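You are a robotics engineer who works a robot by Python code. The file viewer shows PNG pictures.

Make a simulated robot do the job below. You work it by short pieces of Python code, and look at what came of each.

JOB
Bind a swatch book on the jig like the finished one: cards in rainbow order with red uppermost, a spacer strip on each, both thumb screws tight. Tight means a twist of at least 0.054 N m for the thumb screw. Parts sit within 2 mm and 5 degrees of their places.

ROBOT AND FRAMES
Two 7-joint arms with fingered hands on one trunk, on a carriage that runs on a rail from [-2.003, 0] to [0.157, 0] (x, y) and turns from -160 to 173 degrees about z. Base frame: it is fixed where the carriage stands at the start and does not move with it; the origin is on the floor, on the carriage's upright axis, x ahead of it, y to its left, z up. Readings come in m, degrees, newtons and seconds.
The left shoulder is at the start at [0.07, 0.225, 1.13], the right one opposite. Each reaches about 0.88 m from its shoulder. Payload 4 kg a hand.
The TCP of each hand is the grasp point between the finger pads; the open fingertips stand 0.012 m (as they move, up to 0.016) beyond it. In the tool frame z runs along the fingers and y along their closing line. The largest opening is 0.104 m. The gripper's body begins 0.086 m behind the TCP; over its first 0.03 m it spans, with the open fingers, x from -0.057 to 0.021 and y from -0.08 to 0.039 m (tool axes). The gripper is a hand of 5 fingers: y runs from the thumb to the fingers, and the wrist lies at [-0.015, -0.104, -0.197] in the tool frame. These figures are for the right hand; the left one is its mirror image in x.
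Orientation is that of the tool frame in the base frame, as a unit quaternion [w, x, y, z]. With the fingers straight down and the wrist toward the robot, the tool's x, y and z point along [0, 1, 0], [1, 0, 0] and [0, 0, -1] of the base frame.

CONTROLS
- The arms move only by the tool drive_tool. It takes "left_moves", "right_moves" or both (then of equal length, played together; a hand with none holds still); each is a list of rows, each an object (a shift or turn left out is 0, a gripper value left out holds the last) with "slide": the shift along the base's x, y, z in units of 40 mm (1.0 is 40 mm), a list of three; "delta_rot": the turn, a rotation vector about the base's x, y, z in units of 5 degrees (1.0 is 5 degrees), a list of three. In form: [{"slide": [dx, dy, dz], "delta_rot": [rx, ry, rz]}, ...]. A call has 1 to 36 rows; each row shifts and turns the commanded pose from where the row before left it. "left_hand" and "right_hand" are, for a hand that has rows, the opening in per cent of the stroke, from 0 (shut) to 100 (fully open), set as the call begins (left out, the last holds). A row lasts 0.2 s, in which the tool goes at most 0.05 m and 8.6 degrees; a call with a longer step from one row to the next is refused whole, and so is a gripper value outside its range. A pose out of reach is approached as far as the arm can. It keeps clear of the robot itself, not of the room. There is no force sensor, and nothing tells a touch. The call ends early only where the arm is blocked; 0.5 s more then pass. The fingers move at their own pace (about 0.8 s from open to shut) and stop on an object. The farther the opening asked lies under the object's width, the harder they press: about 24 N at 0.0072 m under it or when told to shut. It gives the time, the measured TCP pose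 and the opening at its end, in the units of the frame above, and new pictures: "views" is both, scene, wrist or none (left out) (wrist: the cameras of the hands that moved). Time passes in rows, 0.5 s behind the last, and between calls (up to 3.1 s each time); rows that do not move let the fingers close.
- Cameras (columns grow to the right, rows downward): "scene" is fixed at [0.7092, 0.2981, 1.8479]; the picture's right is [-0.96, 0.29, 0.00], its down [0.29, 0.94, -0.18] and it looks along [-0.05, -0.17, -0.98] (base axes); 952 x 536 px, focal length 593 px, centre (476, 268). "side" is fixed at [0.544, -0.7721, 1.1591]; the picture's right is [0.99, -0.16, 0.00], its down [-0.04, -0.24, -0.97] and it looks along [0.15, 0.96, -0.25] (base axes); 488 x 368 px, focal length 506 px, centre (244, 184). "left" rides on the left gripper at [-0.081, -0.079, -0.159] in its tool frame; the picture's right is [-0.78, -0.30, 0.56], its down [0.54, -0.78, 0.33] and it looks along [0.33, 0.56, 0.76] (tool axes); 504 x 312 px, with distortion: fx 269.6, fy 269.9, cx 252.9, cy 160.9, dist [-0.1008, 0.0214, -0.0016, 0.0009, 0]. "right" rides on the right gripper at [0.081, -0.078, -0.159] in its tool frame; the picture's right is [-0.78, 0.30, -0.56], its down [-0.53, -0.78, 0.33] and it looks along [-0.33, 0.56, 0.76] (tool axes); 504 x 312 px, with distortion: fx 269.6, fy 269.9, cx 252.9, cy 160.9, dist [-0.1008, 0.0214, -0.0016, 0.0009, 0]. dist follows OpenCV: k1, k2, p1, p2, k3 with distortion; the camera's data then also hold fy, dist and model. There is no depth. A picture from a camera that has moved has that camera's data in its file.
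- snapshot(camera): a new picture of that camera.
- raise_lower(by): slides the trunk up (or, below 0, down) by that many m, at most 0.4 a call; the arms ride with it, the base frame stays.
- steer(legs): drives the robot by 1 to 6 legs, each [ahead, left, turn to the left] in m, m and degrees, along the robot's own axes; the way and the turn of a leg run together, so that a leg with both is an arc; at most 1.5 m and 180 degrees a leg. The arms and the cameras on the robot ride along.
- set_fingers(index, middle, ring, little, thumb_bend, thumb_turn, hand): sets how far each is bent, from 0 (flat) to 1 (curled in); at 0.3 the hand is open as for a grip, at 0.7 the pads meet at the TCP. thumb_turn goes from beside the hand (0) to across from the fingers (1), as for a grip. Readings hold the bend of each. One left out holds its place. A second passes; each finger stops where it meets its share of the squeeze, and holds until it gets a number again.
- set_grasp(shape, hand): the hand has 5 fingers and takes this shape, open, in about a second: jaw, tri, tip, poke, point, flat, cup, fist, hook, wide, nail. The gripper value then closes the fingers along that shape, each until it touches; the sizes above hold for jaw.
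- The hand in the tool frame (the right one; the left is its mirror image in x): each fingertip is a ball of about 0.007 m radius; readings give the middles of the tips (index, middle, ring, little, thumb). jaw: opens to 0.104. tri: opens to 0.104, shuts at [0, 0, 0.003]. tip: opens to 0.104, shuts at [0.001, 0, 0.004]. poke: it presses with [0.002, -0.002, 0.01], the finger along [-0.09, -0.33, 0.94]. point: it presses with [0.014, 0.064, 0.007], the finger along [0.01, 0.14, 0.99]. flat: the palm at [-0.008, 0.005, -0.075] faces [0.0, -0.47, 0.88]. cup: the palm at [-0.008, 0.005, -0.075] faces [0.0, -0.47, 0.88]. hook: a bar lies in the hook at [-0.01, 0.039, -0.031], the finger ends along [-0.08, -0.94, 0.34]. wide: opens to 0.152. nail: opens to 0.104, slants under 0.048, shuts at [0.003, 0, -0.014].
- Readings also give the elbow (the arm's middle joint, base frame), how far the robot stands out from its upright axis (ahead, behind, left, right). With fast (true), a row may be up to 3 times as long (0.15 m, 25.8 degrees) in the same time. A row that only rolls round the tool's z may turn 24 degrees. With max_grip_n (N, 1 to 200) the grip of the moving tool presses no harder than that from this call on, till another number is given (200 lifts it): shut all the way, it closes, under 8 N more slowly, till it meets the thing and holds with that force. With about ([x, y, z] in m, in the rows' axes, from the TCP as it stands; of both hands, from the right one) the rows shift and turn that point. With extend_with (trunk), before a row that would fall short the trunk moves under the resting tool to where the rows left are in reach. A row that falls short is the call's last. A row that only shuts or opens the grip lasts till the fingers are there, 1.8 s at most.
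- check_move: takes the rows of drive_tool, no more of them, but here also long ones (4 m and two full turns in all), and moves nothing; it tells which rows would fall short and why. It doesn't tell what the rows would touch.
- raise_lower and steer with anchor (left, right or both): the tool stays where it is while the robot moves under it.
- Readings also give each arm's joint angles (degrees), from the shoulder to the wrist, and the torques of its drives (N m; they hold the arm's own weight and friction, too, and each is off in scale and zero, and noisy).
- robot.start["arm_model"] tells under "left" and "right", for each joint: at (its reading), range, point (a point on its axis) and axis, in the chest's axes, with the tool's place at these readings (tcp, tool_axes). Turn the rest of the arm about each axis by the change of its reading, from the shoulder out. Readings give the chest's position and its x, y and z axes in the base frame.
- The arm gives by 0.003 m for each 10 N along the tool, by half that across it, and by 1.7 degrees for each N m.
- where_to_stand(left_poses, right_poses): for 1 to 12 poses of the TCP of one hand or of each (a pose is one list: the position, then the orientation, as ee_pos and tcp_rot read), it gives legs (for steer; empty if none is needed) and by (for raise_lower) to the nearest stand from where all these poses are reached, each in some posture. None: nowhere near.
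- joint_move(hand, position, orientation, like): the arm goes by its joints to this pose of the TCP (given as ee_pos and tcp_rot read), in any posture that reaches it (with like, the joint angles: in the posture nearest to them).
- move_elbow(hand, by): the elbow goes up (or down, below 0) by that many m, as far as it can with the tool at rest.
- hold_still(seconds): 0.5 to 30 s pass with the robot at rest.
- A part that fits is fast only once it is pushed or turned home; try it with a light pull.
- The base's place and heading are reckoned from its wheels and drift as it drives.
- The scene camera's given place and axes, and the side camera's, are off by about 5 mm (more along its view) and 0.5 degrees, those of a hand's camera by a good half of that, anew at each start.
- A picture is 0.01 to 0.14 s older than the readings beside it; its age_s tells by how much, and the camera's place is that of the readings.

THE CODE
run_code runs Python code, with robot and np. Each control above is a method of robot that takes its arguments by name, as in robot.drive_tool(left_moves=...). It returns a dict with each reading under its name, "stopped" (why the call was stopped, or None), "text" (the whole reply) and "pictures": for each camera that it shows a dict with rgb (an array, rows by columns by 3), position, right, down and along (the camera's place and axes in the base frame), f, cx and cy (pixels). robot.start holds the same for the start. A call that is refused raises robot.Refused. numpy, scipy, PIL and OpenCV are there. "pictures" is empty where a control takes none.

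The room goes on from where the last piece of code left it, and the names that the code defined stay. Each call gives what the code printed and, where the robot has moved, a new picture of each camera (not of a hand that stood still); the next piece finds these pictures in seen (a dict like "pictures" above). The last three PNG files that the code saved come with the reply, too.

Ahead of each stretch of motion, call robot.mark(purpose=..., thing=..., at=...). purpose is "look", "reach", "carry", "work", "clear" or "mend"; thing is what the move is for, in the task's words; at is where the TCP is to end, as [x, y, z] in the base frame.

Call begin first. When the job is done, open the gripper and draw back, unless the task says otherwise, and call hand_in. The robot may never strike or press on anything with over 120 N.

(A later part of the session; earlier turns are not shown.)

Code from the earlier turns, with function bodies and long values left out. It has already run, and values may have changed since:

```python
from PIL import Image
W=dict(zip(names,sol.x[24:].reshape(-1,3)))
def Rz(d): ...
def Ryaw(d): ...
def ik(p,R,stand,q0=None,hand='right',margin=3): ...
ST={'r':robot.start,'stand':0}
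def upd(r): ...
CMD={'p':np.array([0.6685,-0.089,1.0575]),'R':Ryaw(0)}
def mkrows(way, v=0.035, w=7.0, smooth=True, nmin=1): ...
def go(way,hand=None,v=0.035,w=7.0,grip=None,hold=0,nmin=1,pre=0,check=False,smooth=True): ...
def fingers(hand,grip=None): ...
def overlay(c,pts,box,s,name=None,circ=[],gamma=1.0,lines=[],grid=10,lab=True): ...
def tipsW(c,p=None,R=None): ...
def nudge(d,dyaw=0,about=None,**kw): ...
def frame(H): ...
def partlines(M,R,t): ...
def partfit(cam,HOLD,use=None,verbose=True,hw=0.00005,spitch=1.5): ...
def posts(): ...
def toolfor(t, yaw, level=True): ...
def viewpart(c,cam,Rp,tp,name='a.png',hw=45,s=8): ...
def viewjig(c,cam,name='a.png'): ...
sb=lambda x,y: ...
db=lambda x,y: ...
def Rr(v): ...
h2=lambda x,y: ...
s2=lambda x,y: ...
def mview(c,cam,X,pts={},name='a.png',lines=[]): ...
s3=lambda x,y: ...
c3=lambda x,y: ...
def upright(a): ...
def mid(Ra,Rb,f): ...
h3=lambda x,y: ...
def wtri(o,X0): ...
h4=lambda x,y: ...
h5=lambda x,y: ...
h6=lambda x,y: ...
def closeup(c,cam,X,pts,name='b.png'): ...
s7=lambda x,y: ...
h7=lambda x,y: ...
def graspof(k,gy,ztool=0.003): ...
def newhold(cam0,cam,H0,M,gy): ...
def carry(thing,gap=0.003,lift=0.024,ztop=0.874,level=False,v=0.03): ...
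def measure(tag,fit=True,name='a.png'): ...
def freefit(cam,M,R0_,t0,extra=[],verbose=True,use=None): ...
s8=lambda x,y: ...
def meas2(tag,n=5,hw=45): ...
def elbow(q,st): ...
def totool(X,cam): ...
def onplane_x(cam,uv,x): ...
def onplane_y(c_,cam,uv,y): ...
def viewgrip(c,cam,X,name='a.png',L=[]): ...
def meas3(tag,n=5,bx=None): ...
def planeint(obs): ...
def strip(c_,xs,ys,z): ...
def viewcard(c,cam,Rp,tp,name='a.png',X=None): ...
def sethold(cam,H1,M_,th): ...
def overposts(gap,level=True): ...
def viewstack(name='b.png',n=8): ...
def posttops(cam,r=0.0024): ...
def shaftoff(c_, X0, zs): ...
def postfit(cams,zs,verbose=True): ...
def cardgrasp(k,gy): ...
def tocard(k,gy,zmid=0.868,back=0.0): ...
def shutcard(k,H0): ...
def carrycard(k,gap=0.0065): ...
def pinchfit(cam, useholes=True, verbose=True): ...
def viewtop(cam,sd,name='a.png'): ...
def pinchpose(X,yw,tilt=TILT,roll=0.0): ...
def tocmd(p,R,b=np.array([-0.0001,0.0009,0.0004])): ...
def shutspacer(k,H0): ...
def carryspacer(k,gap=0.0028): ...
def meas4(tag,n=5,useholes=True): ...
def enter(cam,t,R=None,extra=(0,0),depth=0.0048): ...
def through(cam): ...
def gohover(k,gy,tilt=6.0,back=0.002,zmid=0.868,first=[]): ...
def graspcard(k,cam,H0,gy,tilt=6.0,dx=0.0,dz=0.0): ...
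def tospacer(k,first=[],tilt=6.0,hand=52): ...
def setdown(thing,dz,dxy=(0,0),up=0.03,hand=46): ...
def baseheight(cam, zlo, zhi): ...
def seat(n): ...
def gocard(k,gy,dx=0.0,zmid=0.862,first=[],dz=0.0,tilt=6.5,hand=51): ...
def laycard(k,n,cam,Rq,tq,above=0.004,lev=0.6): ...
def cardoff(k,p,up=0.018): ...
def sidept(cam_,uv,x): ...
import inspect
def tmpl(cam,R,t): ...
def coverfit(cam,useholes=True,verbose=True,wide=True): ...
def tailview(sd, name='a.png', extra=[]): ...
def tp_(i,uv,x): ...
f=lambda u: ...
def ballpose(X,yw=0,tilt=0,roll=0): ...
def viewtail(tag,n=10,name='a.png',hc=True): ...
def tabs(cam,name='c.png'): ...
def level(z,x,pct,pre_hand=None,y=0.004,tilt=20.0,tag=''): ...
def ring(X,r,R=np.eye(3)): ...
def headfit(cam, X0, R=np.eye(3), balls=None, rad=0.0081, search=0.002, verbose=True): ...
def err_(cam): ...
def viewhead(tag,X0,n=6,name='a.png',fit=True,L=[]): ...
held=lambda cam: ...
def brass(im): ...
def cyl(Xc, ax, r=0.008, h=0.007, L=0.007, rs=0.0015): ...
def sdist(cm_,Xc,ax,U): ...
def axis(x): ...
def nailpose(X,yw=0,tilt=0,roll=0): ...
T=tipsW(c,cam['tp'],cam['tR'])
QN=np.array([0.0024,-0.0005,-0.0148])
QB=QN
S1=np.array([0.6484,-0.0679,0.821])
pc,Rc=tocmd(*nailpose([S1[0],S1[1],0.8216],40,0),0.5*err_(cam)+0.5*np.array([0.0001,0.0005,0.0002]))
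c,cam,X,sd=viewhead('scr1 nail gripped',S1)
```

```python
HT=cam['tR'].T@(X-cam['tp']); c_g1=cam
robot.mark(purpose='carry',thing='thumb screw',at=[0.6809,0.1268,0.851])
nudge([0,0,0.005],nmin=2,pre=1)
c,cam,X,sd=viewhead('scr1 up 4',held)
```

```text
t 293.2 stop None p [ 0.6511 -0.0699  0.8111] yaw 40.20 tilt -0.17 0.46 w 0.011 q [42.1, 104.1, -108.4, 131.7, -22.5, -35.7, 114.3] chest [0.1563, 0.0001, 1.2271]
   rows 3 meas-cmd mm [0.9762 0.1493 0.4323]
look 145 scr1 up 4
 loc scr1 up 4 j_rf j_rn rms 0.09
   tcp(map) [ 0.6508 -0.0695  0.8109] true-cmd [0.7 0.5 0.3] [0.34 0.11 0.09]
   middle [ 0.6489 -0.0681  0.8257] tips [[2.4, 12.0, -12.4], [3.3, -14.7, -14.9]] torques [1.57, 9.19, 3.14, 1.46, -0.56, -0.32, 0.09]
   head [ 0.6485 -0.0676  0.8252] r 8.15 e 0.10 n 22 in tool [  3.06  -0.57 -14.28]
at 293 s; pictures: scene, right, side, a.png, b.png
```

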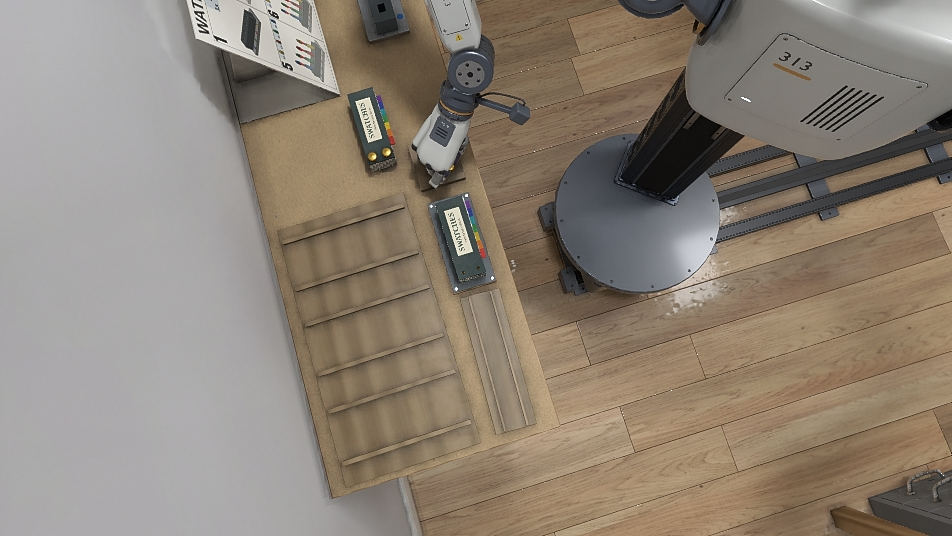

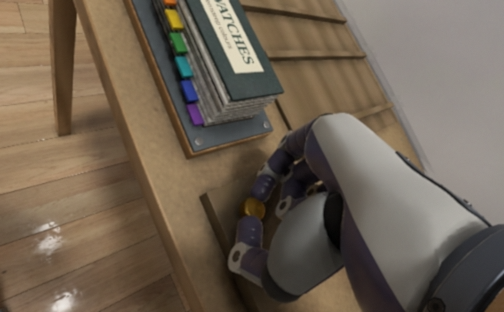

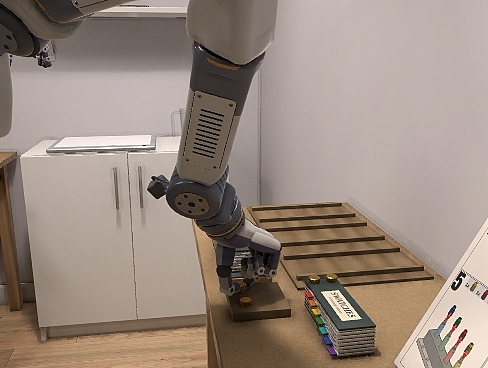

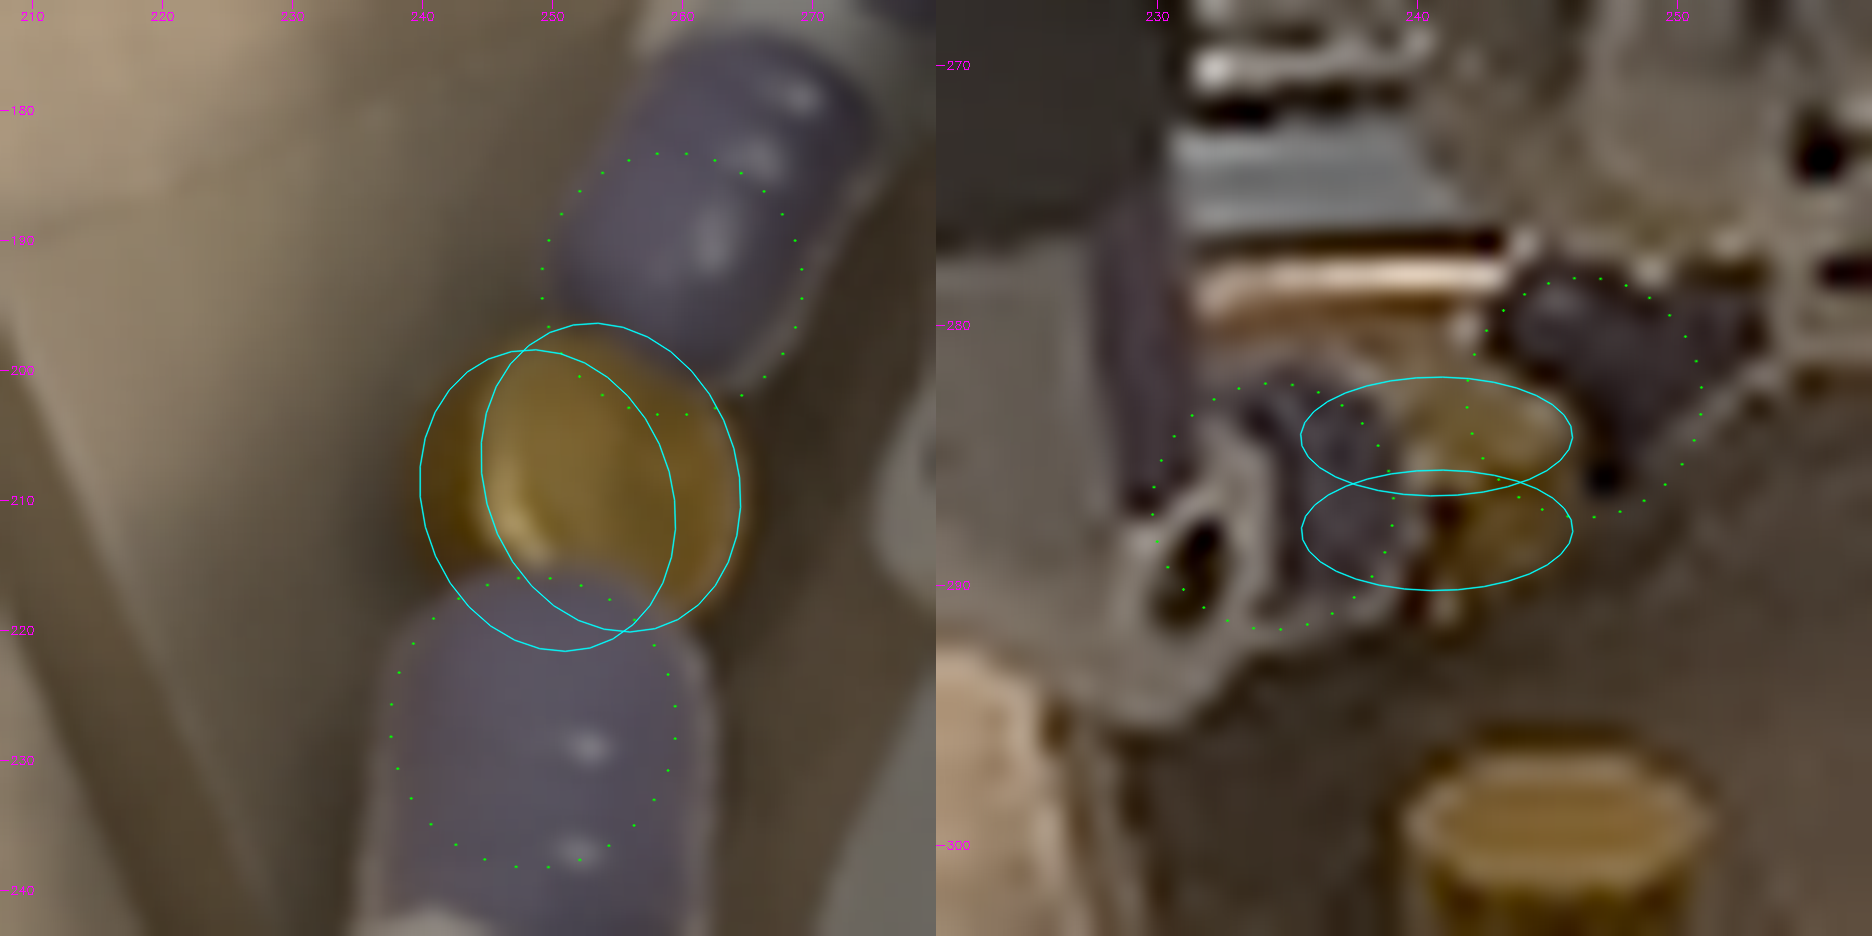

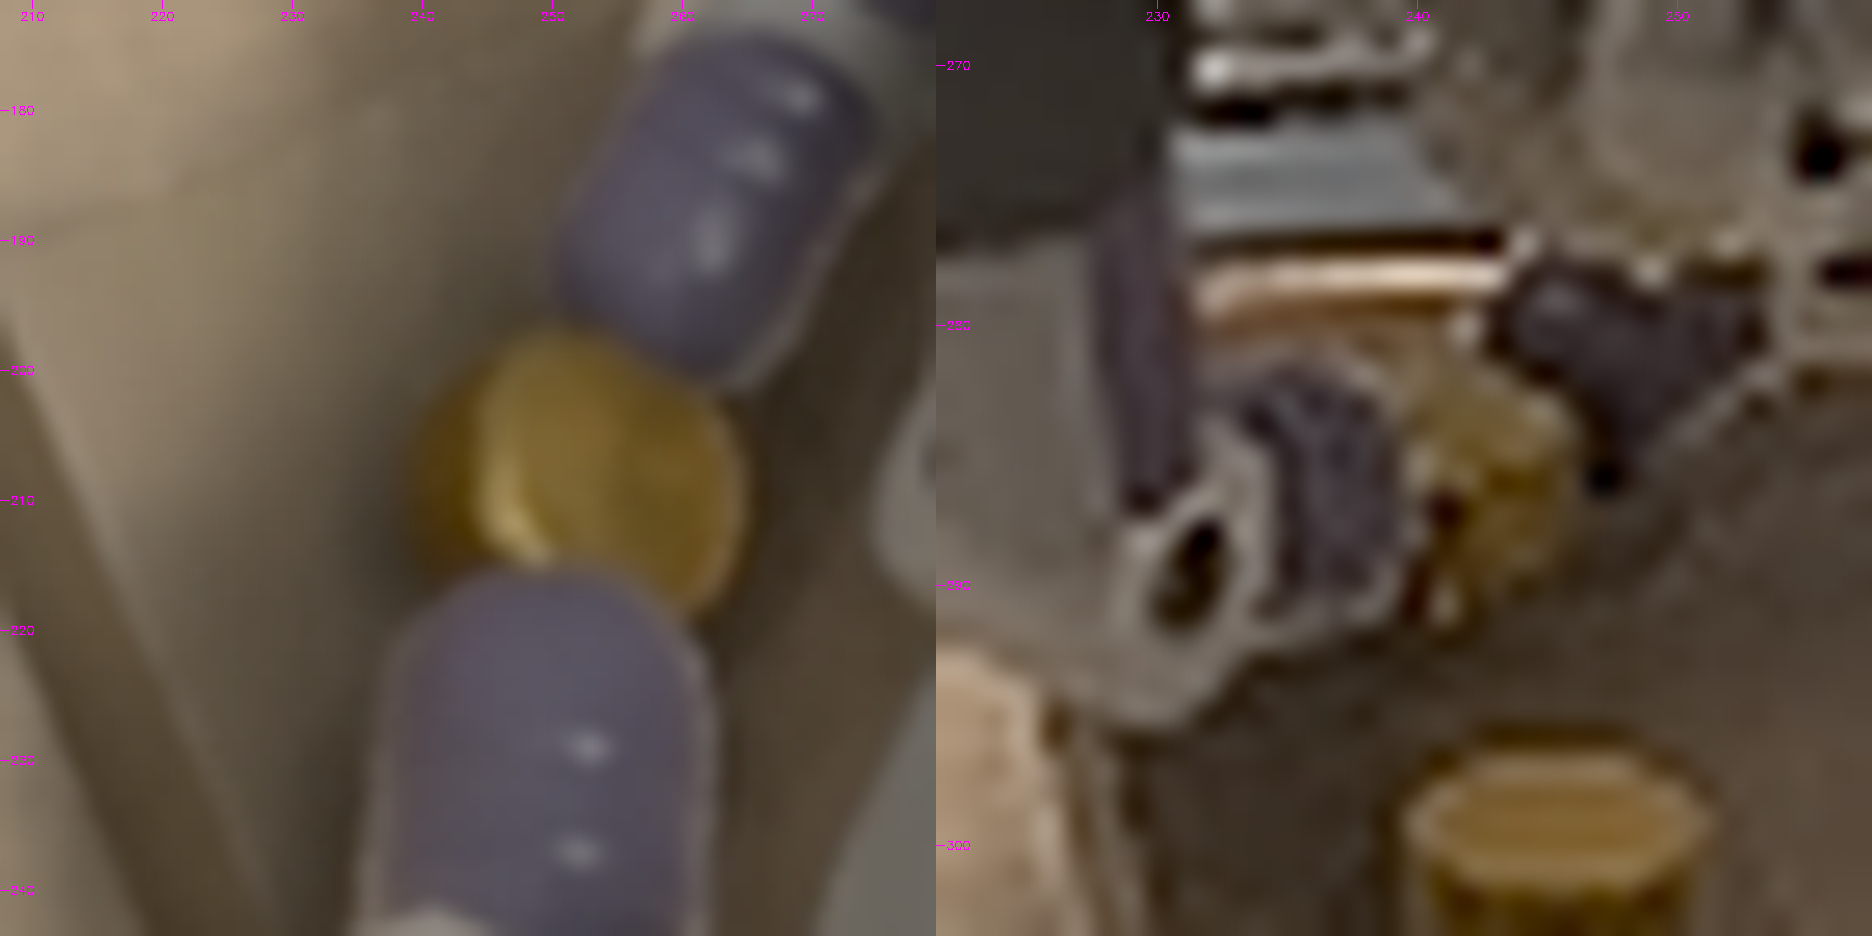

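```python
nudge([0.0005,0.002,0.013],nmin=3)
c,cam,X,sd=viewhead('scr1 up 17',held)
```

```text
t 294.1 stop None p [ 0.652  -0.0665  0.8235] yaw 40.20 tilt -0.17 0.46 w 0.0109 q [41.7, 105.9, -106.2, 133.6, -19.6, -35.2, 111.8] chest [0.1563, 0.0001, 1.2272]
   rows 3 meas-cmd mm [ 1.3762  1.5493 -0.1677]
look 146 scr1 up 17
 loc scr1 up 17 j_rf j_rn rms 0.13
   tcp(map) [ 0.651  -0.0669  0.8235] true-cmd [ 0.3  1.2 -0.2] [0.33 0.11 0.12]
   middle [ 0.6491 -0.0655  0.8383] tips [[2.4, 12.0, -12.4], [3.3, -14.7, -14.9]] torques [0.54, 9.32, 4.17, 1.76, -0.47, -0.31, 0.07]
   head [ 0.6487 -0.0648  0.8377] r 8.18 e 0.51 n 24 in tool [  3.17  -0.34 -14.27]
at 294 s; pictures: scene, right, side, a.png, b.png
```

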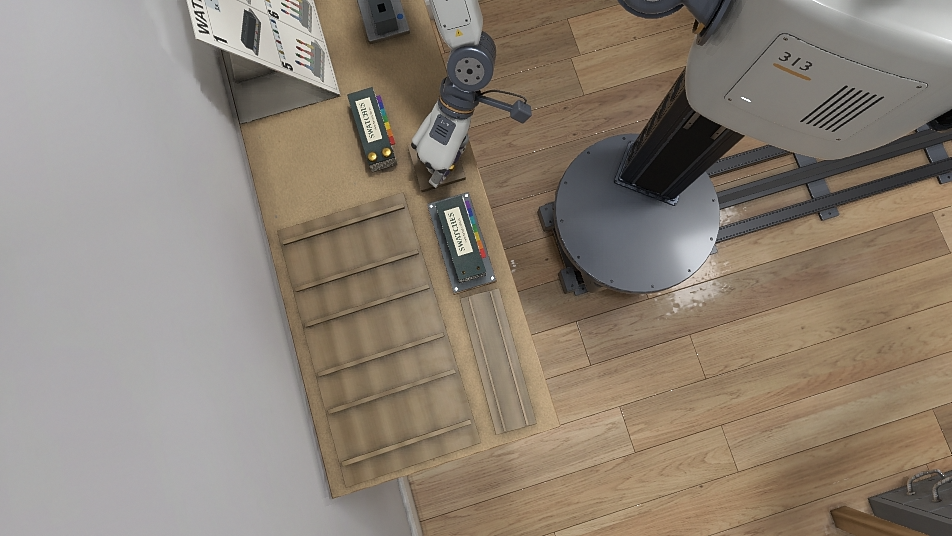

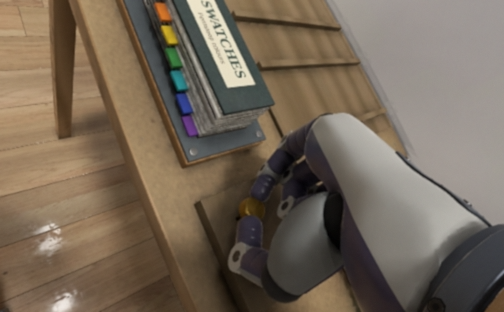

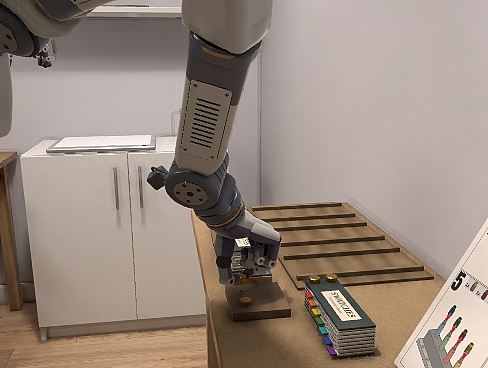

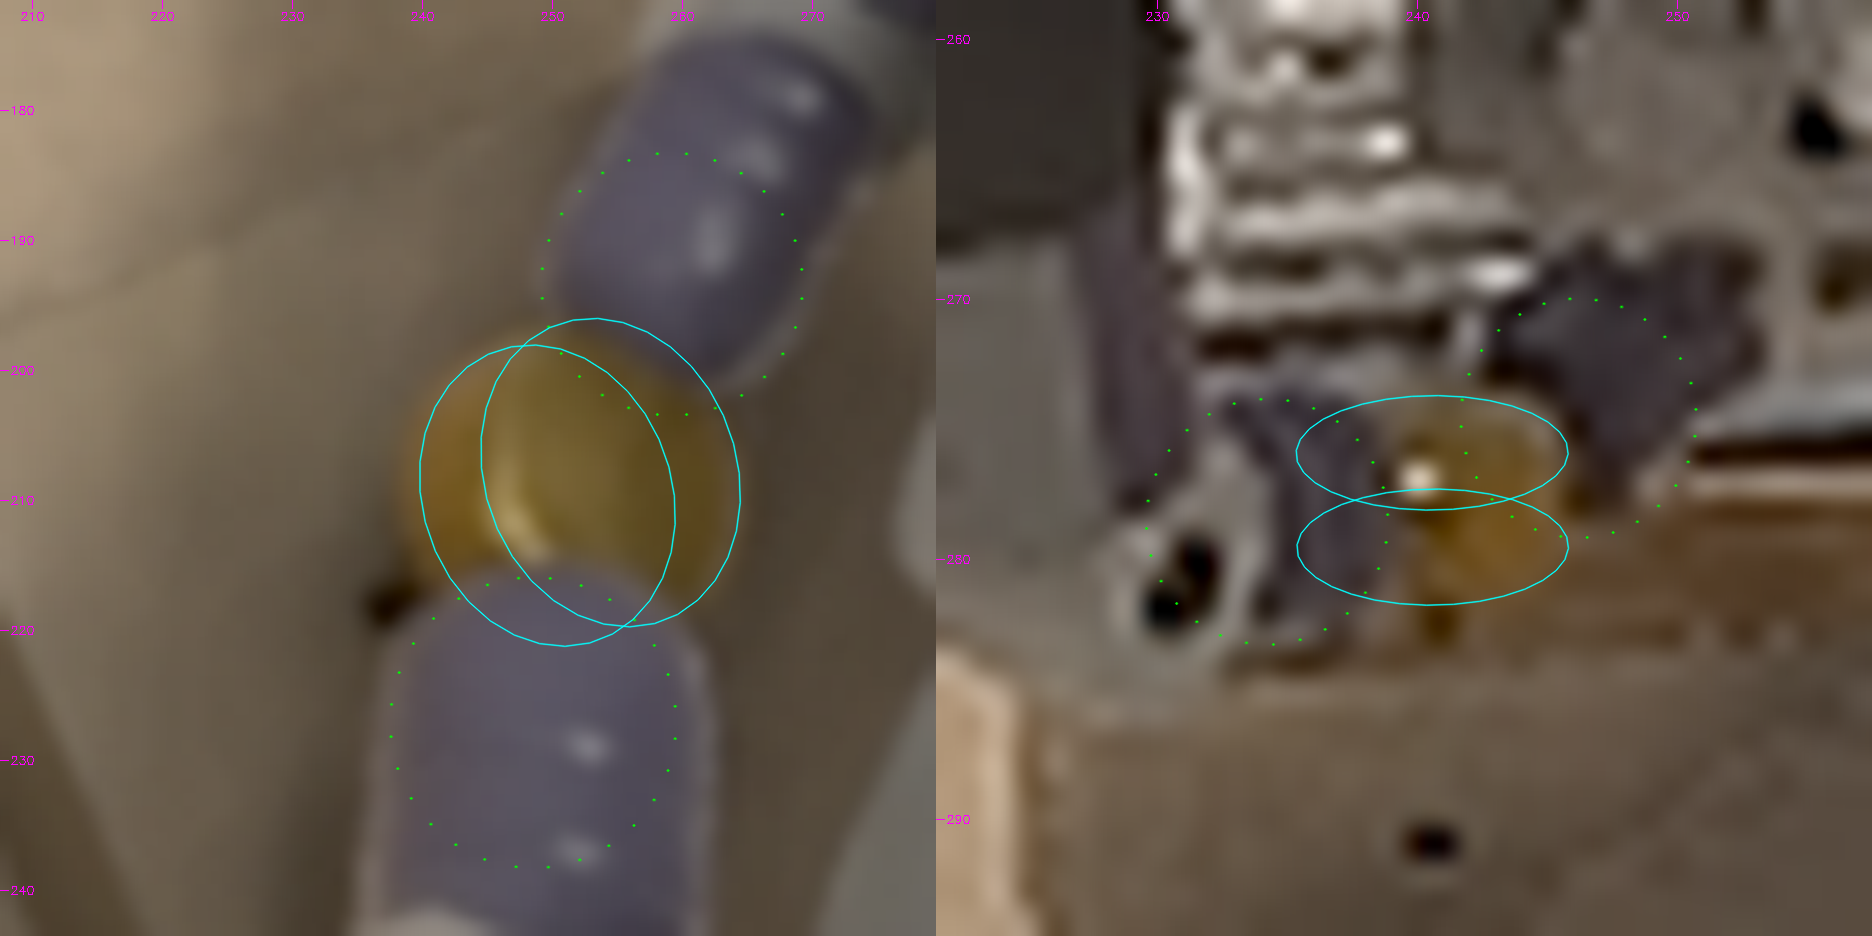

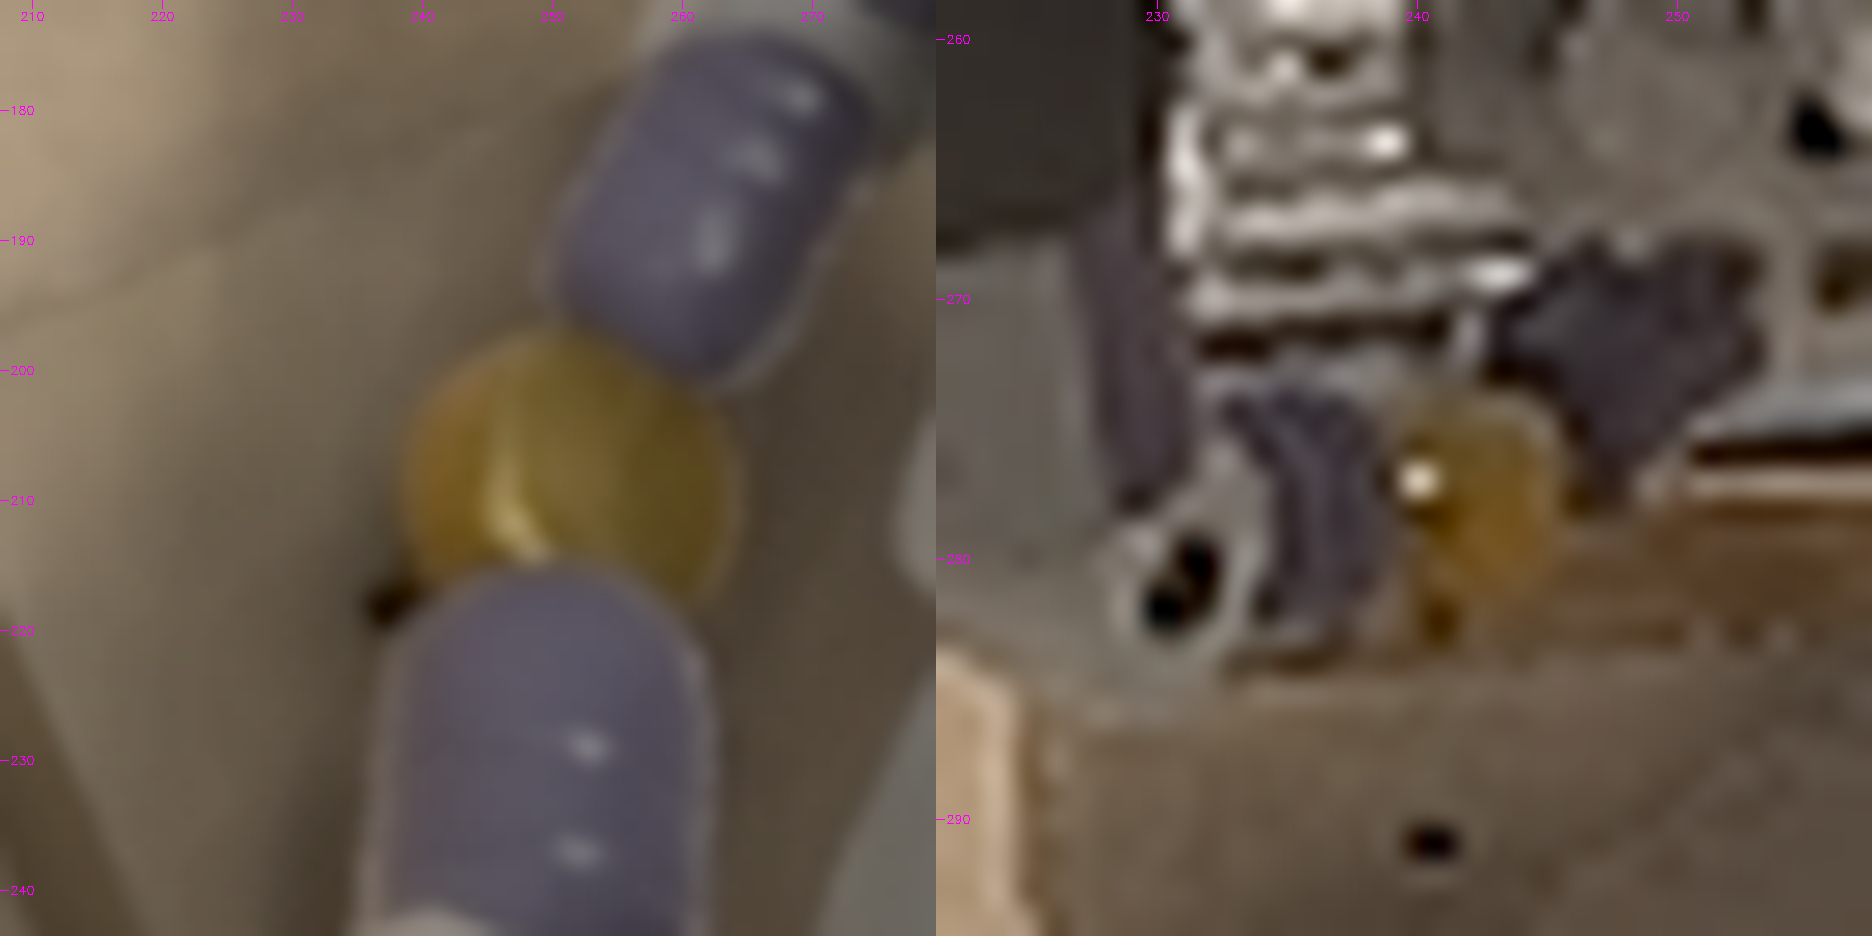

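```python
HT=np.array([0.0031,-0.0005,-0.0143])
def headpose(X,yw,Rt=np.eye(3)):
    R=Rz(yw)@Rt@Ryaw(0); return np.array(X)-R@HT,R
BI=np.array([0.0002,0.0004,0.0002]); hp=lambda X,yw:tocmd(*headpose(X,yw),BI)
Pf_=np.array([0.6810,0.1270,0.8553])
way=[hp([0.6495,-0.062,0.858],44),hp([0.651,-0.05,0.882],60),hp([0.658,0.0,0.892],92),hp([0.669,0.075,0.892],135),hp([0.679,0.127,0.886],168),hp(Pf_+[0,0.009,0.021],180)]
rows,_,_=mkrows(way,0.03,7.2); print(len(rows)); print(robot.check_move(right_moves=rows)['text'])
q=np.array(ST['r']['right_joint angles'])
for p_,R_ in way:
    q,e=ik(p_,R_,(0.156,51,1.227),q); print(np.round(q),end=' ')
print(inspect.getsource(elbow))
```

```text
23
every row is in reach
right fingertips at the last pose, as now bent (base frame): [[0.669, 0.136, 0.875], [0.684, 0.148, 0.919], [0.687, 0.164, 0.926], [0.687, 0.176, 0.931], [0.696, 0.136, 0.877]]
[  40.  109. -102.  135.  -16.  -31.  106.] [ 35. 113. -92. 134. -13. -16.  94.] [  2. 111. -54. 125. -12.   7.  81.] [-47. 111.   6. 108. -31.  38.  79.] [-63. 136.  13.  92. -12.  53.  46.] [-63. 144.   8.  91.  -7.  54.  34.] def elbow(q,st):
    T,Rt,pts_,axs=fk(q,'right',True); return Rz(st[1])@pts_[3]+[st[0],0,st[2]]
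at 294 s; pictures: scene, side
```

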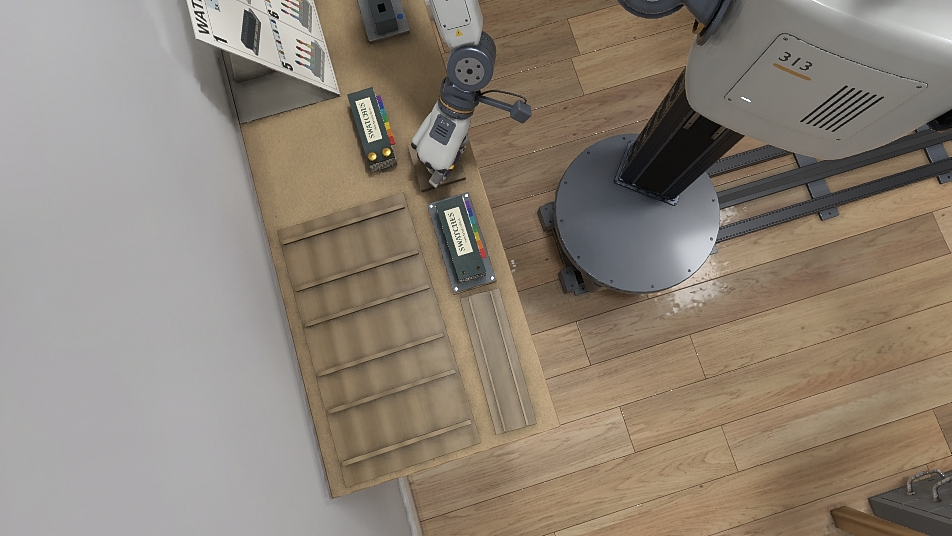

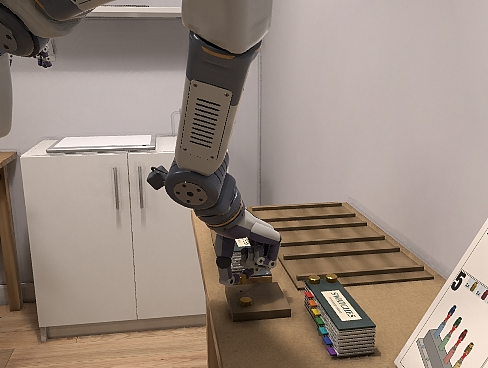

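```python
def simq(way,v=0.03,w=7.2,step=2,st_=None):
    rows,_,_=mkrows(way,v,w); p=CMD['p'].copy(); R=CMD['R'].copy(); q=np.array(ST['r']['right_joint angles']); Q=[]; st_=st_ or (0.156,51,ST['r']['chest position'][2])
    for r in rows:
        for s_ in range(3):
            p=p+0.04*np.array(r['slide'])/3; R=Rr(5*np.array(r['delta_rot'])/3)@R; q,e=ik(p,R,st_,q)
        Q.append(q)
    Q=np.array(Q); print(len(rows),'rows; max step',np.abs(np.diff(Q,axis=0)).max(0).round(),'q6 min',np.abs(Q[:,5]).min().round(),'end',Q[-1].round(),'elbow',elbow(Q[-1],st_).round(3)); return Q
wayA=[hp([0.6495,-0.062,0.858],40),hp([0.651,-0.045,0.880],40),hp([0.658,0.02,0.886],46),hp([0.668,0.09,0.884],66),hp([0.677,0.130,0.882],105),hp([0.680,0.137,0.880],150),hp(Pf_+[0,0.009,0.021],180)]
Q=simq(wayA); print(Q[::2].round())
rows,_,_=mkrows(wayA,0.03,7.2); print(robot.check_move(right_moves=rows)['text'])
```

```text
27 rows; max step [ 1.  4.  6.  3. 12.  5. 16.] q6 min 29.0 end [  55.   60.  -69.   88.  109.  -89. -107.] elbow [ 0.695 -0.147  1.126]
[[  41.  107. -105.  135.  -17.  -36.  110.]
 [  39.  109.  -95.  139.   -4.  -37.  101.]
 [  38.  102.  -85.  138.    9.  -40.   88.]
 [  38.   95.  -77.  133.   23.  -37.   69.]
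 [  39.   91.  -73.  127.   40.  -31.   43.]
 [  41.   88.  -72.  122.   62.  -29.   13.]
 [  43.   84.  -71.  116.   84.  -31.  -17.]
 [  44.   81.  -70.  111.   99.  -38.  -41.]
 [  46.   78.  -68.  106.  108.  -47.  -58.]
 [  47.   74.  -67.  101.  112.  -56.  -71.]
 [  49.   70.  -67.   97.  113.  -66.  -82.]
 [  51.   66.  -67.   93.  113.  -75.  -92.]
 [  53.   63.  -68.   89.  111.  -84. -101.]
 [  55.   60.  -69.   88.  109.  -89. -107.]]
every row is in reach
right fingertips at the last pose, as now bent (base frame): [[0.669, 0.136, 0.875], [0.684, 0.148, 0.919], [0.687, 0.164, 0.926], [0.687, 0.176, 0.931], [0.696, 0.136, 0.877]]
at 294 s; pictures: scene, side
```

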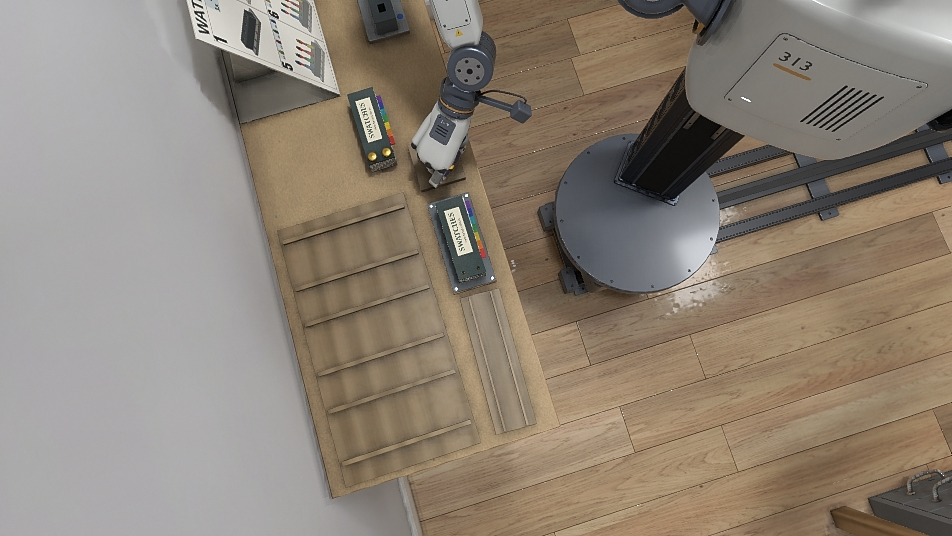

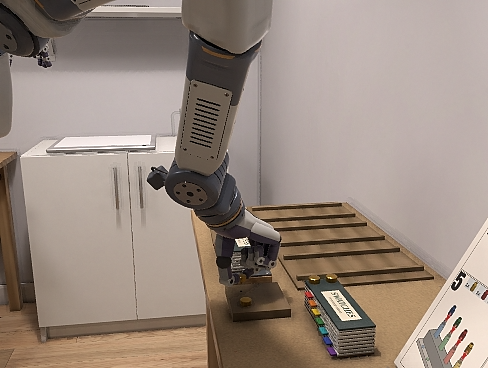

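```python
robot.mark(purpose='carry',thing='thumb screw',at=[0.6805,0.130,0.851])
go(wayA,v=0.03,w=7.2)
c,cam,X,sd=viewhead('scr1 near post',held)
Image.fromarray(overlay(cam,{k:W[k] for k in('Pn','Pf','j_rn','j_rf','j_ln','j_lf')},(0,0,504,312),3,None,gamma=0.75,grid=0,lab=False)).save('c.png')
```

```text
t 299.9 stop None p [0.6818 0.1396 0.8633] yaw -179.68 tilt -0.33 0.32 w 0.0104 q [53.3, 59.6, -66.2, 87.3, 108.4, -91.1, -106.7] chest [0.1564, 0.0008, 1.2234]
   rows 27 meas-cmd mm [1.5 0.9 1.5]
look 147 scr1 near post
 loc scr1 near post j_lf j_rf rms 0.07
   tcp(map) [0.6818 0.139  0.8621] true-cmd [1.5 0.3 0.3] [-0.19  0.18  0.22]
   middle [0.6823 0.1366 0.8769] tips [[2.4, 12.0, -12.4], [2.9, -15.5, -15.5]] torques [10.82, 5.81, 8.84, 0.51, 0.84, -0.31, 0.13]
   head [0.6824 0.1367 0.8764] r 8.05 e 0.11 n 13 in tool [  2.37  -0.61 -14.3 ]
at 300 s; pictures: scene, right, side, a.png, b.png, c.png
```

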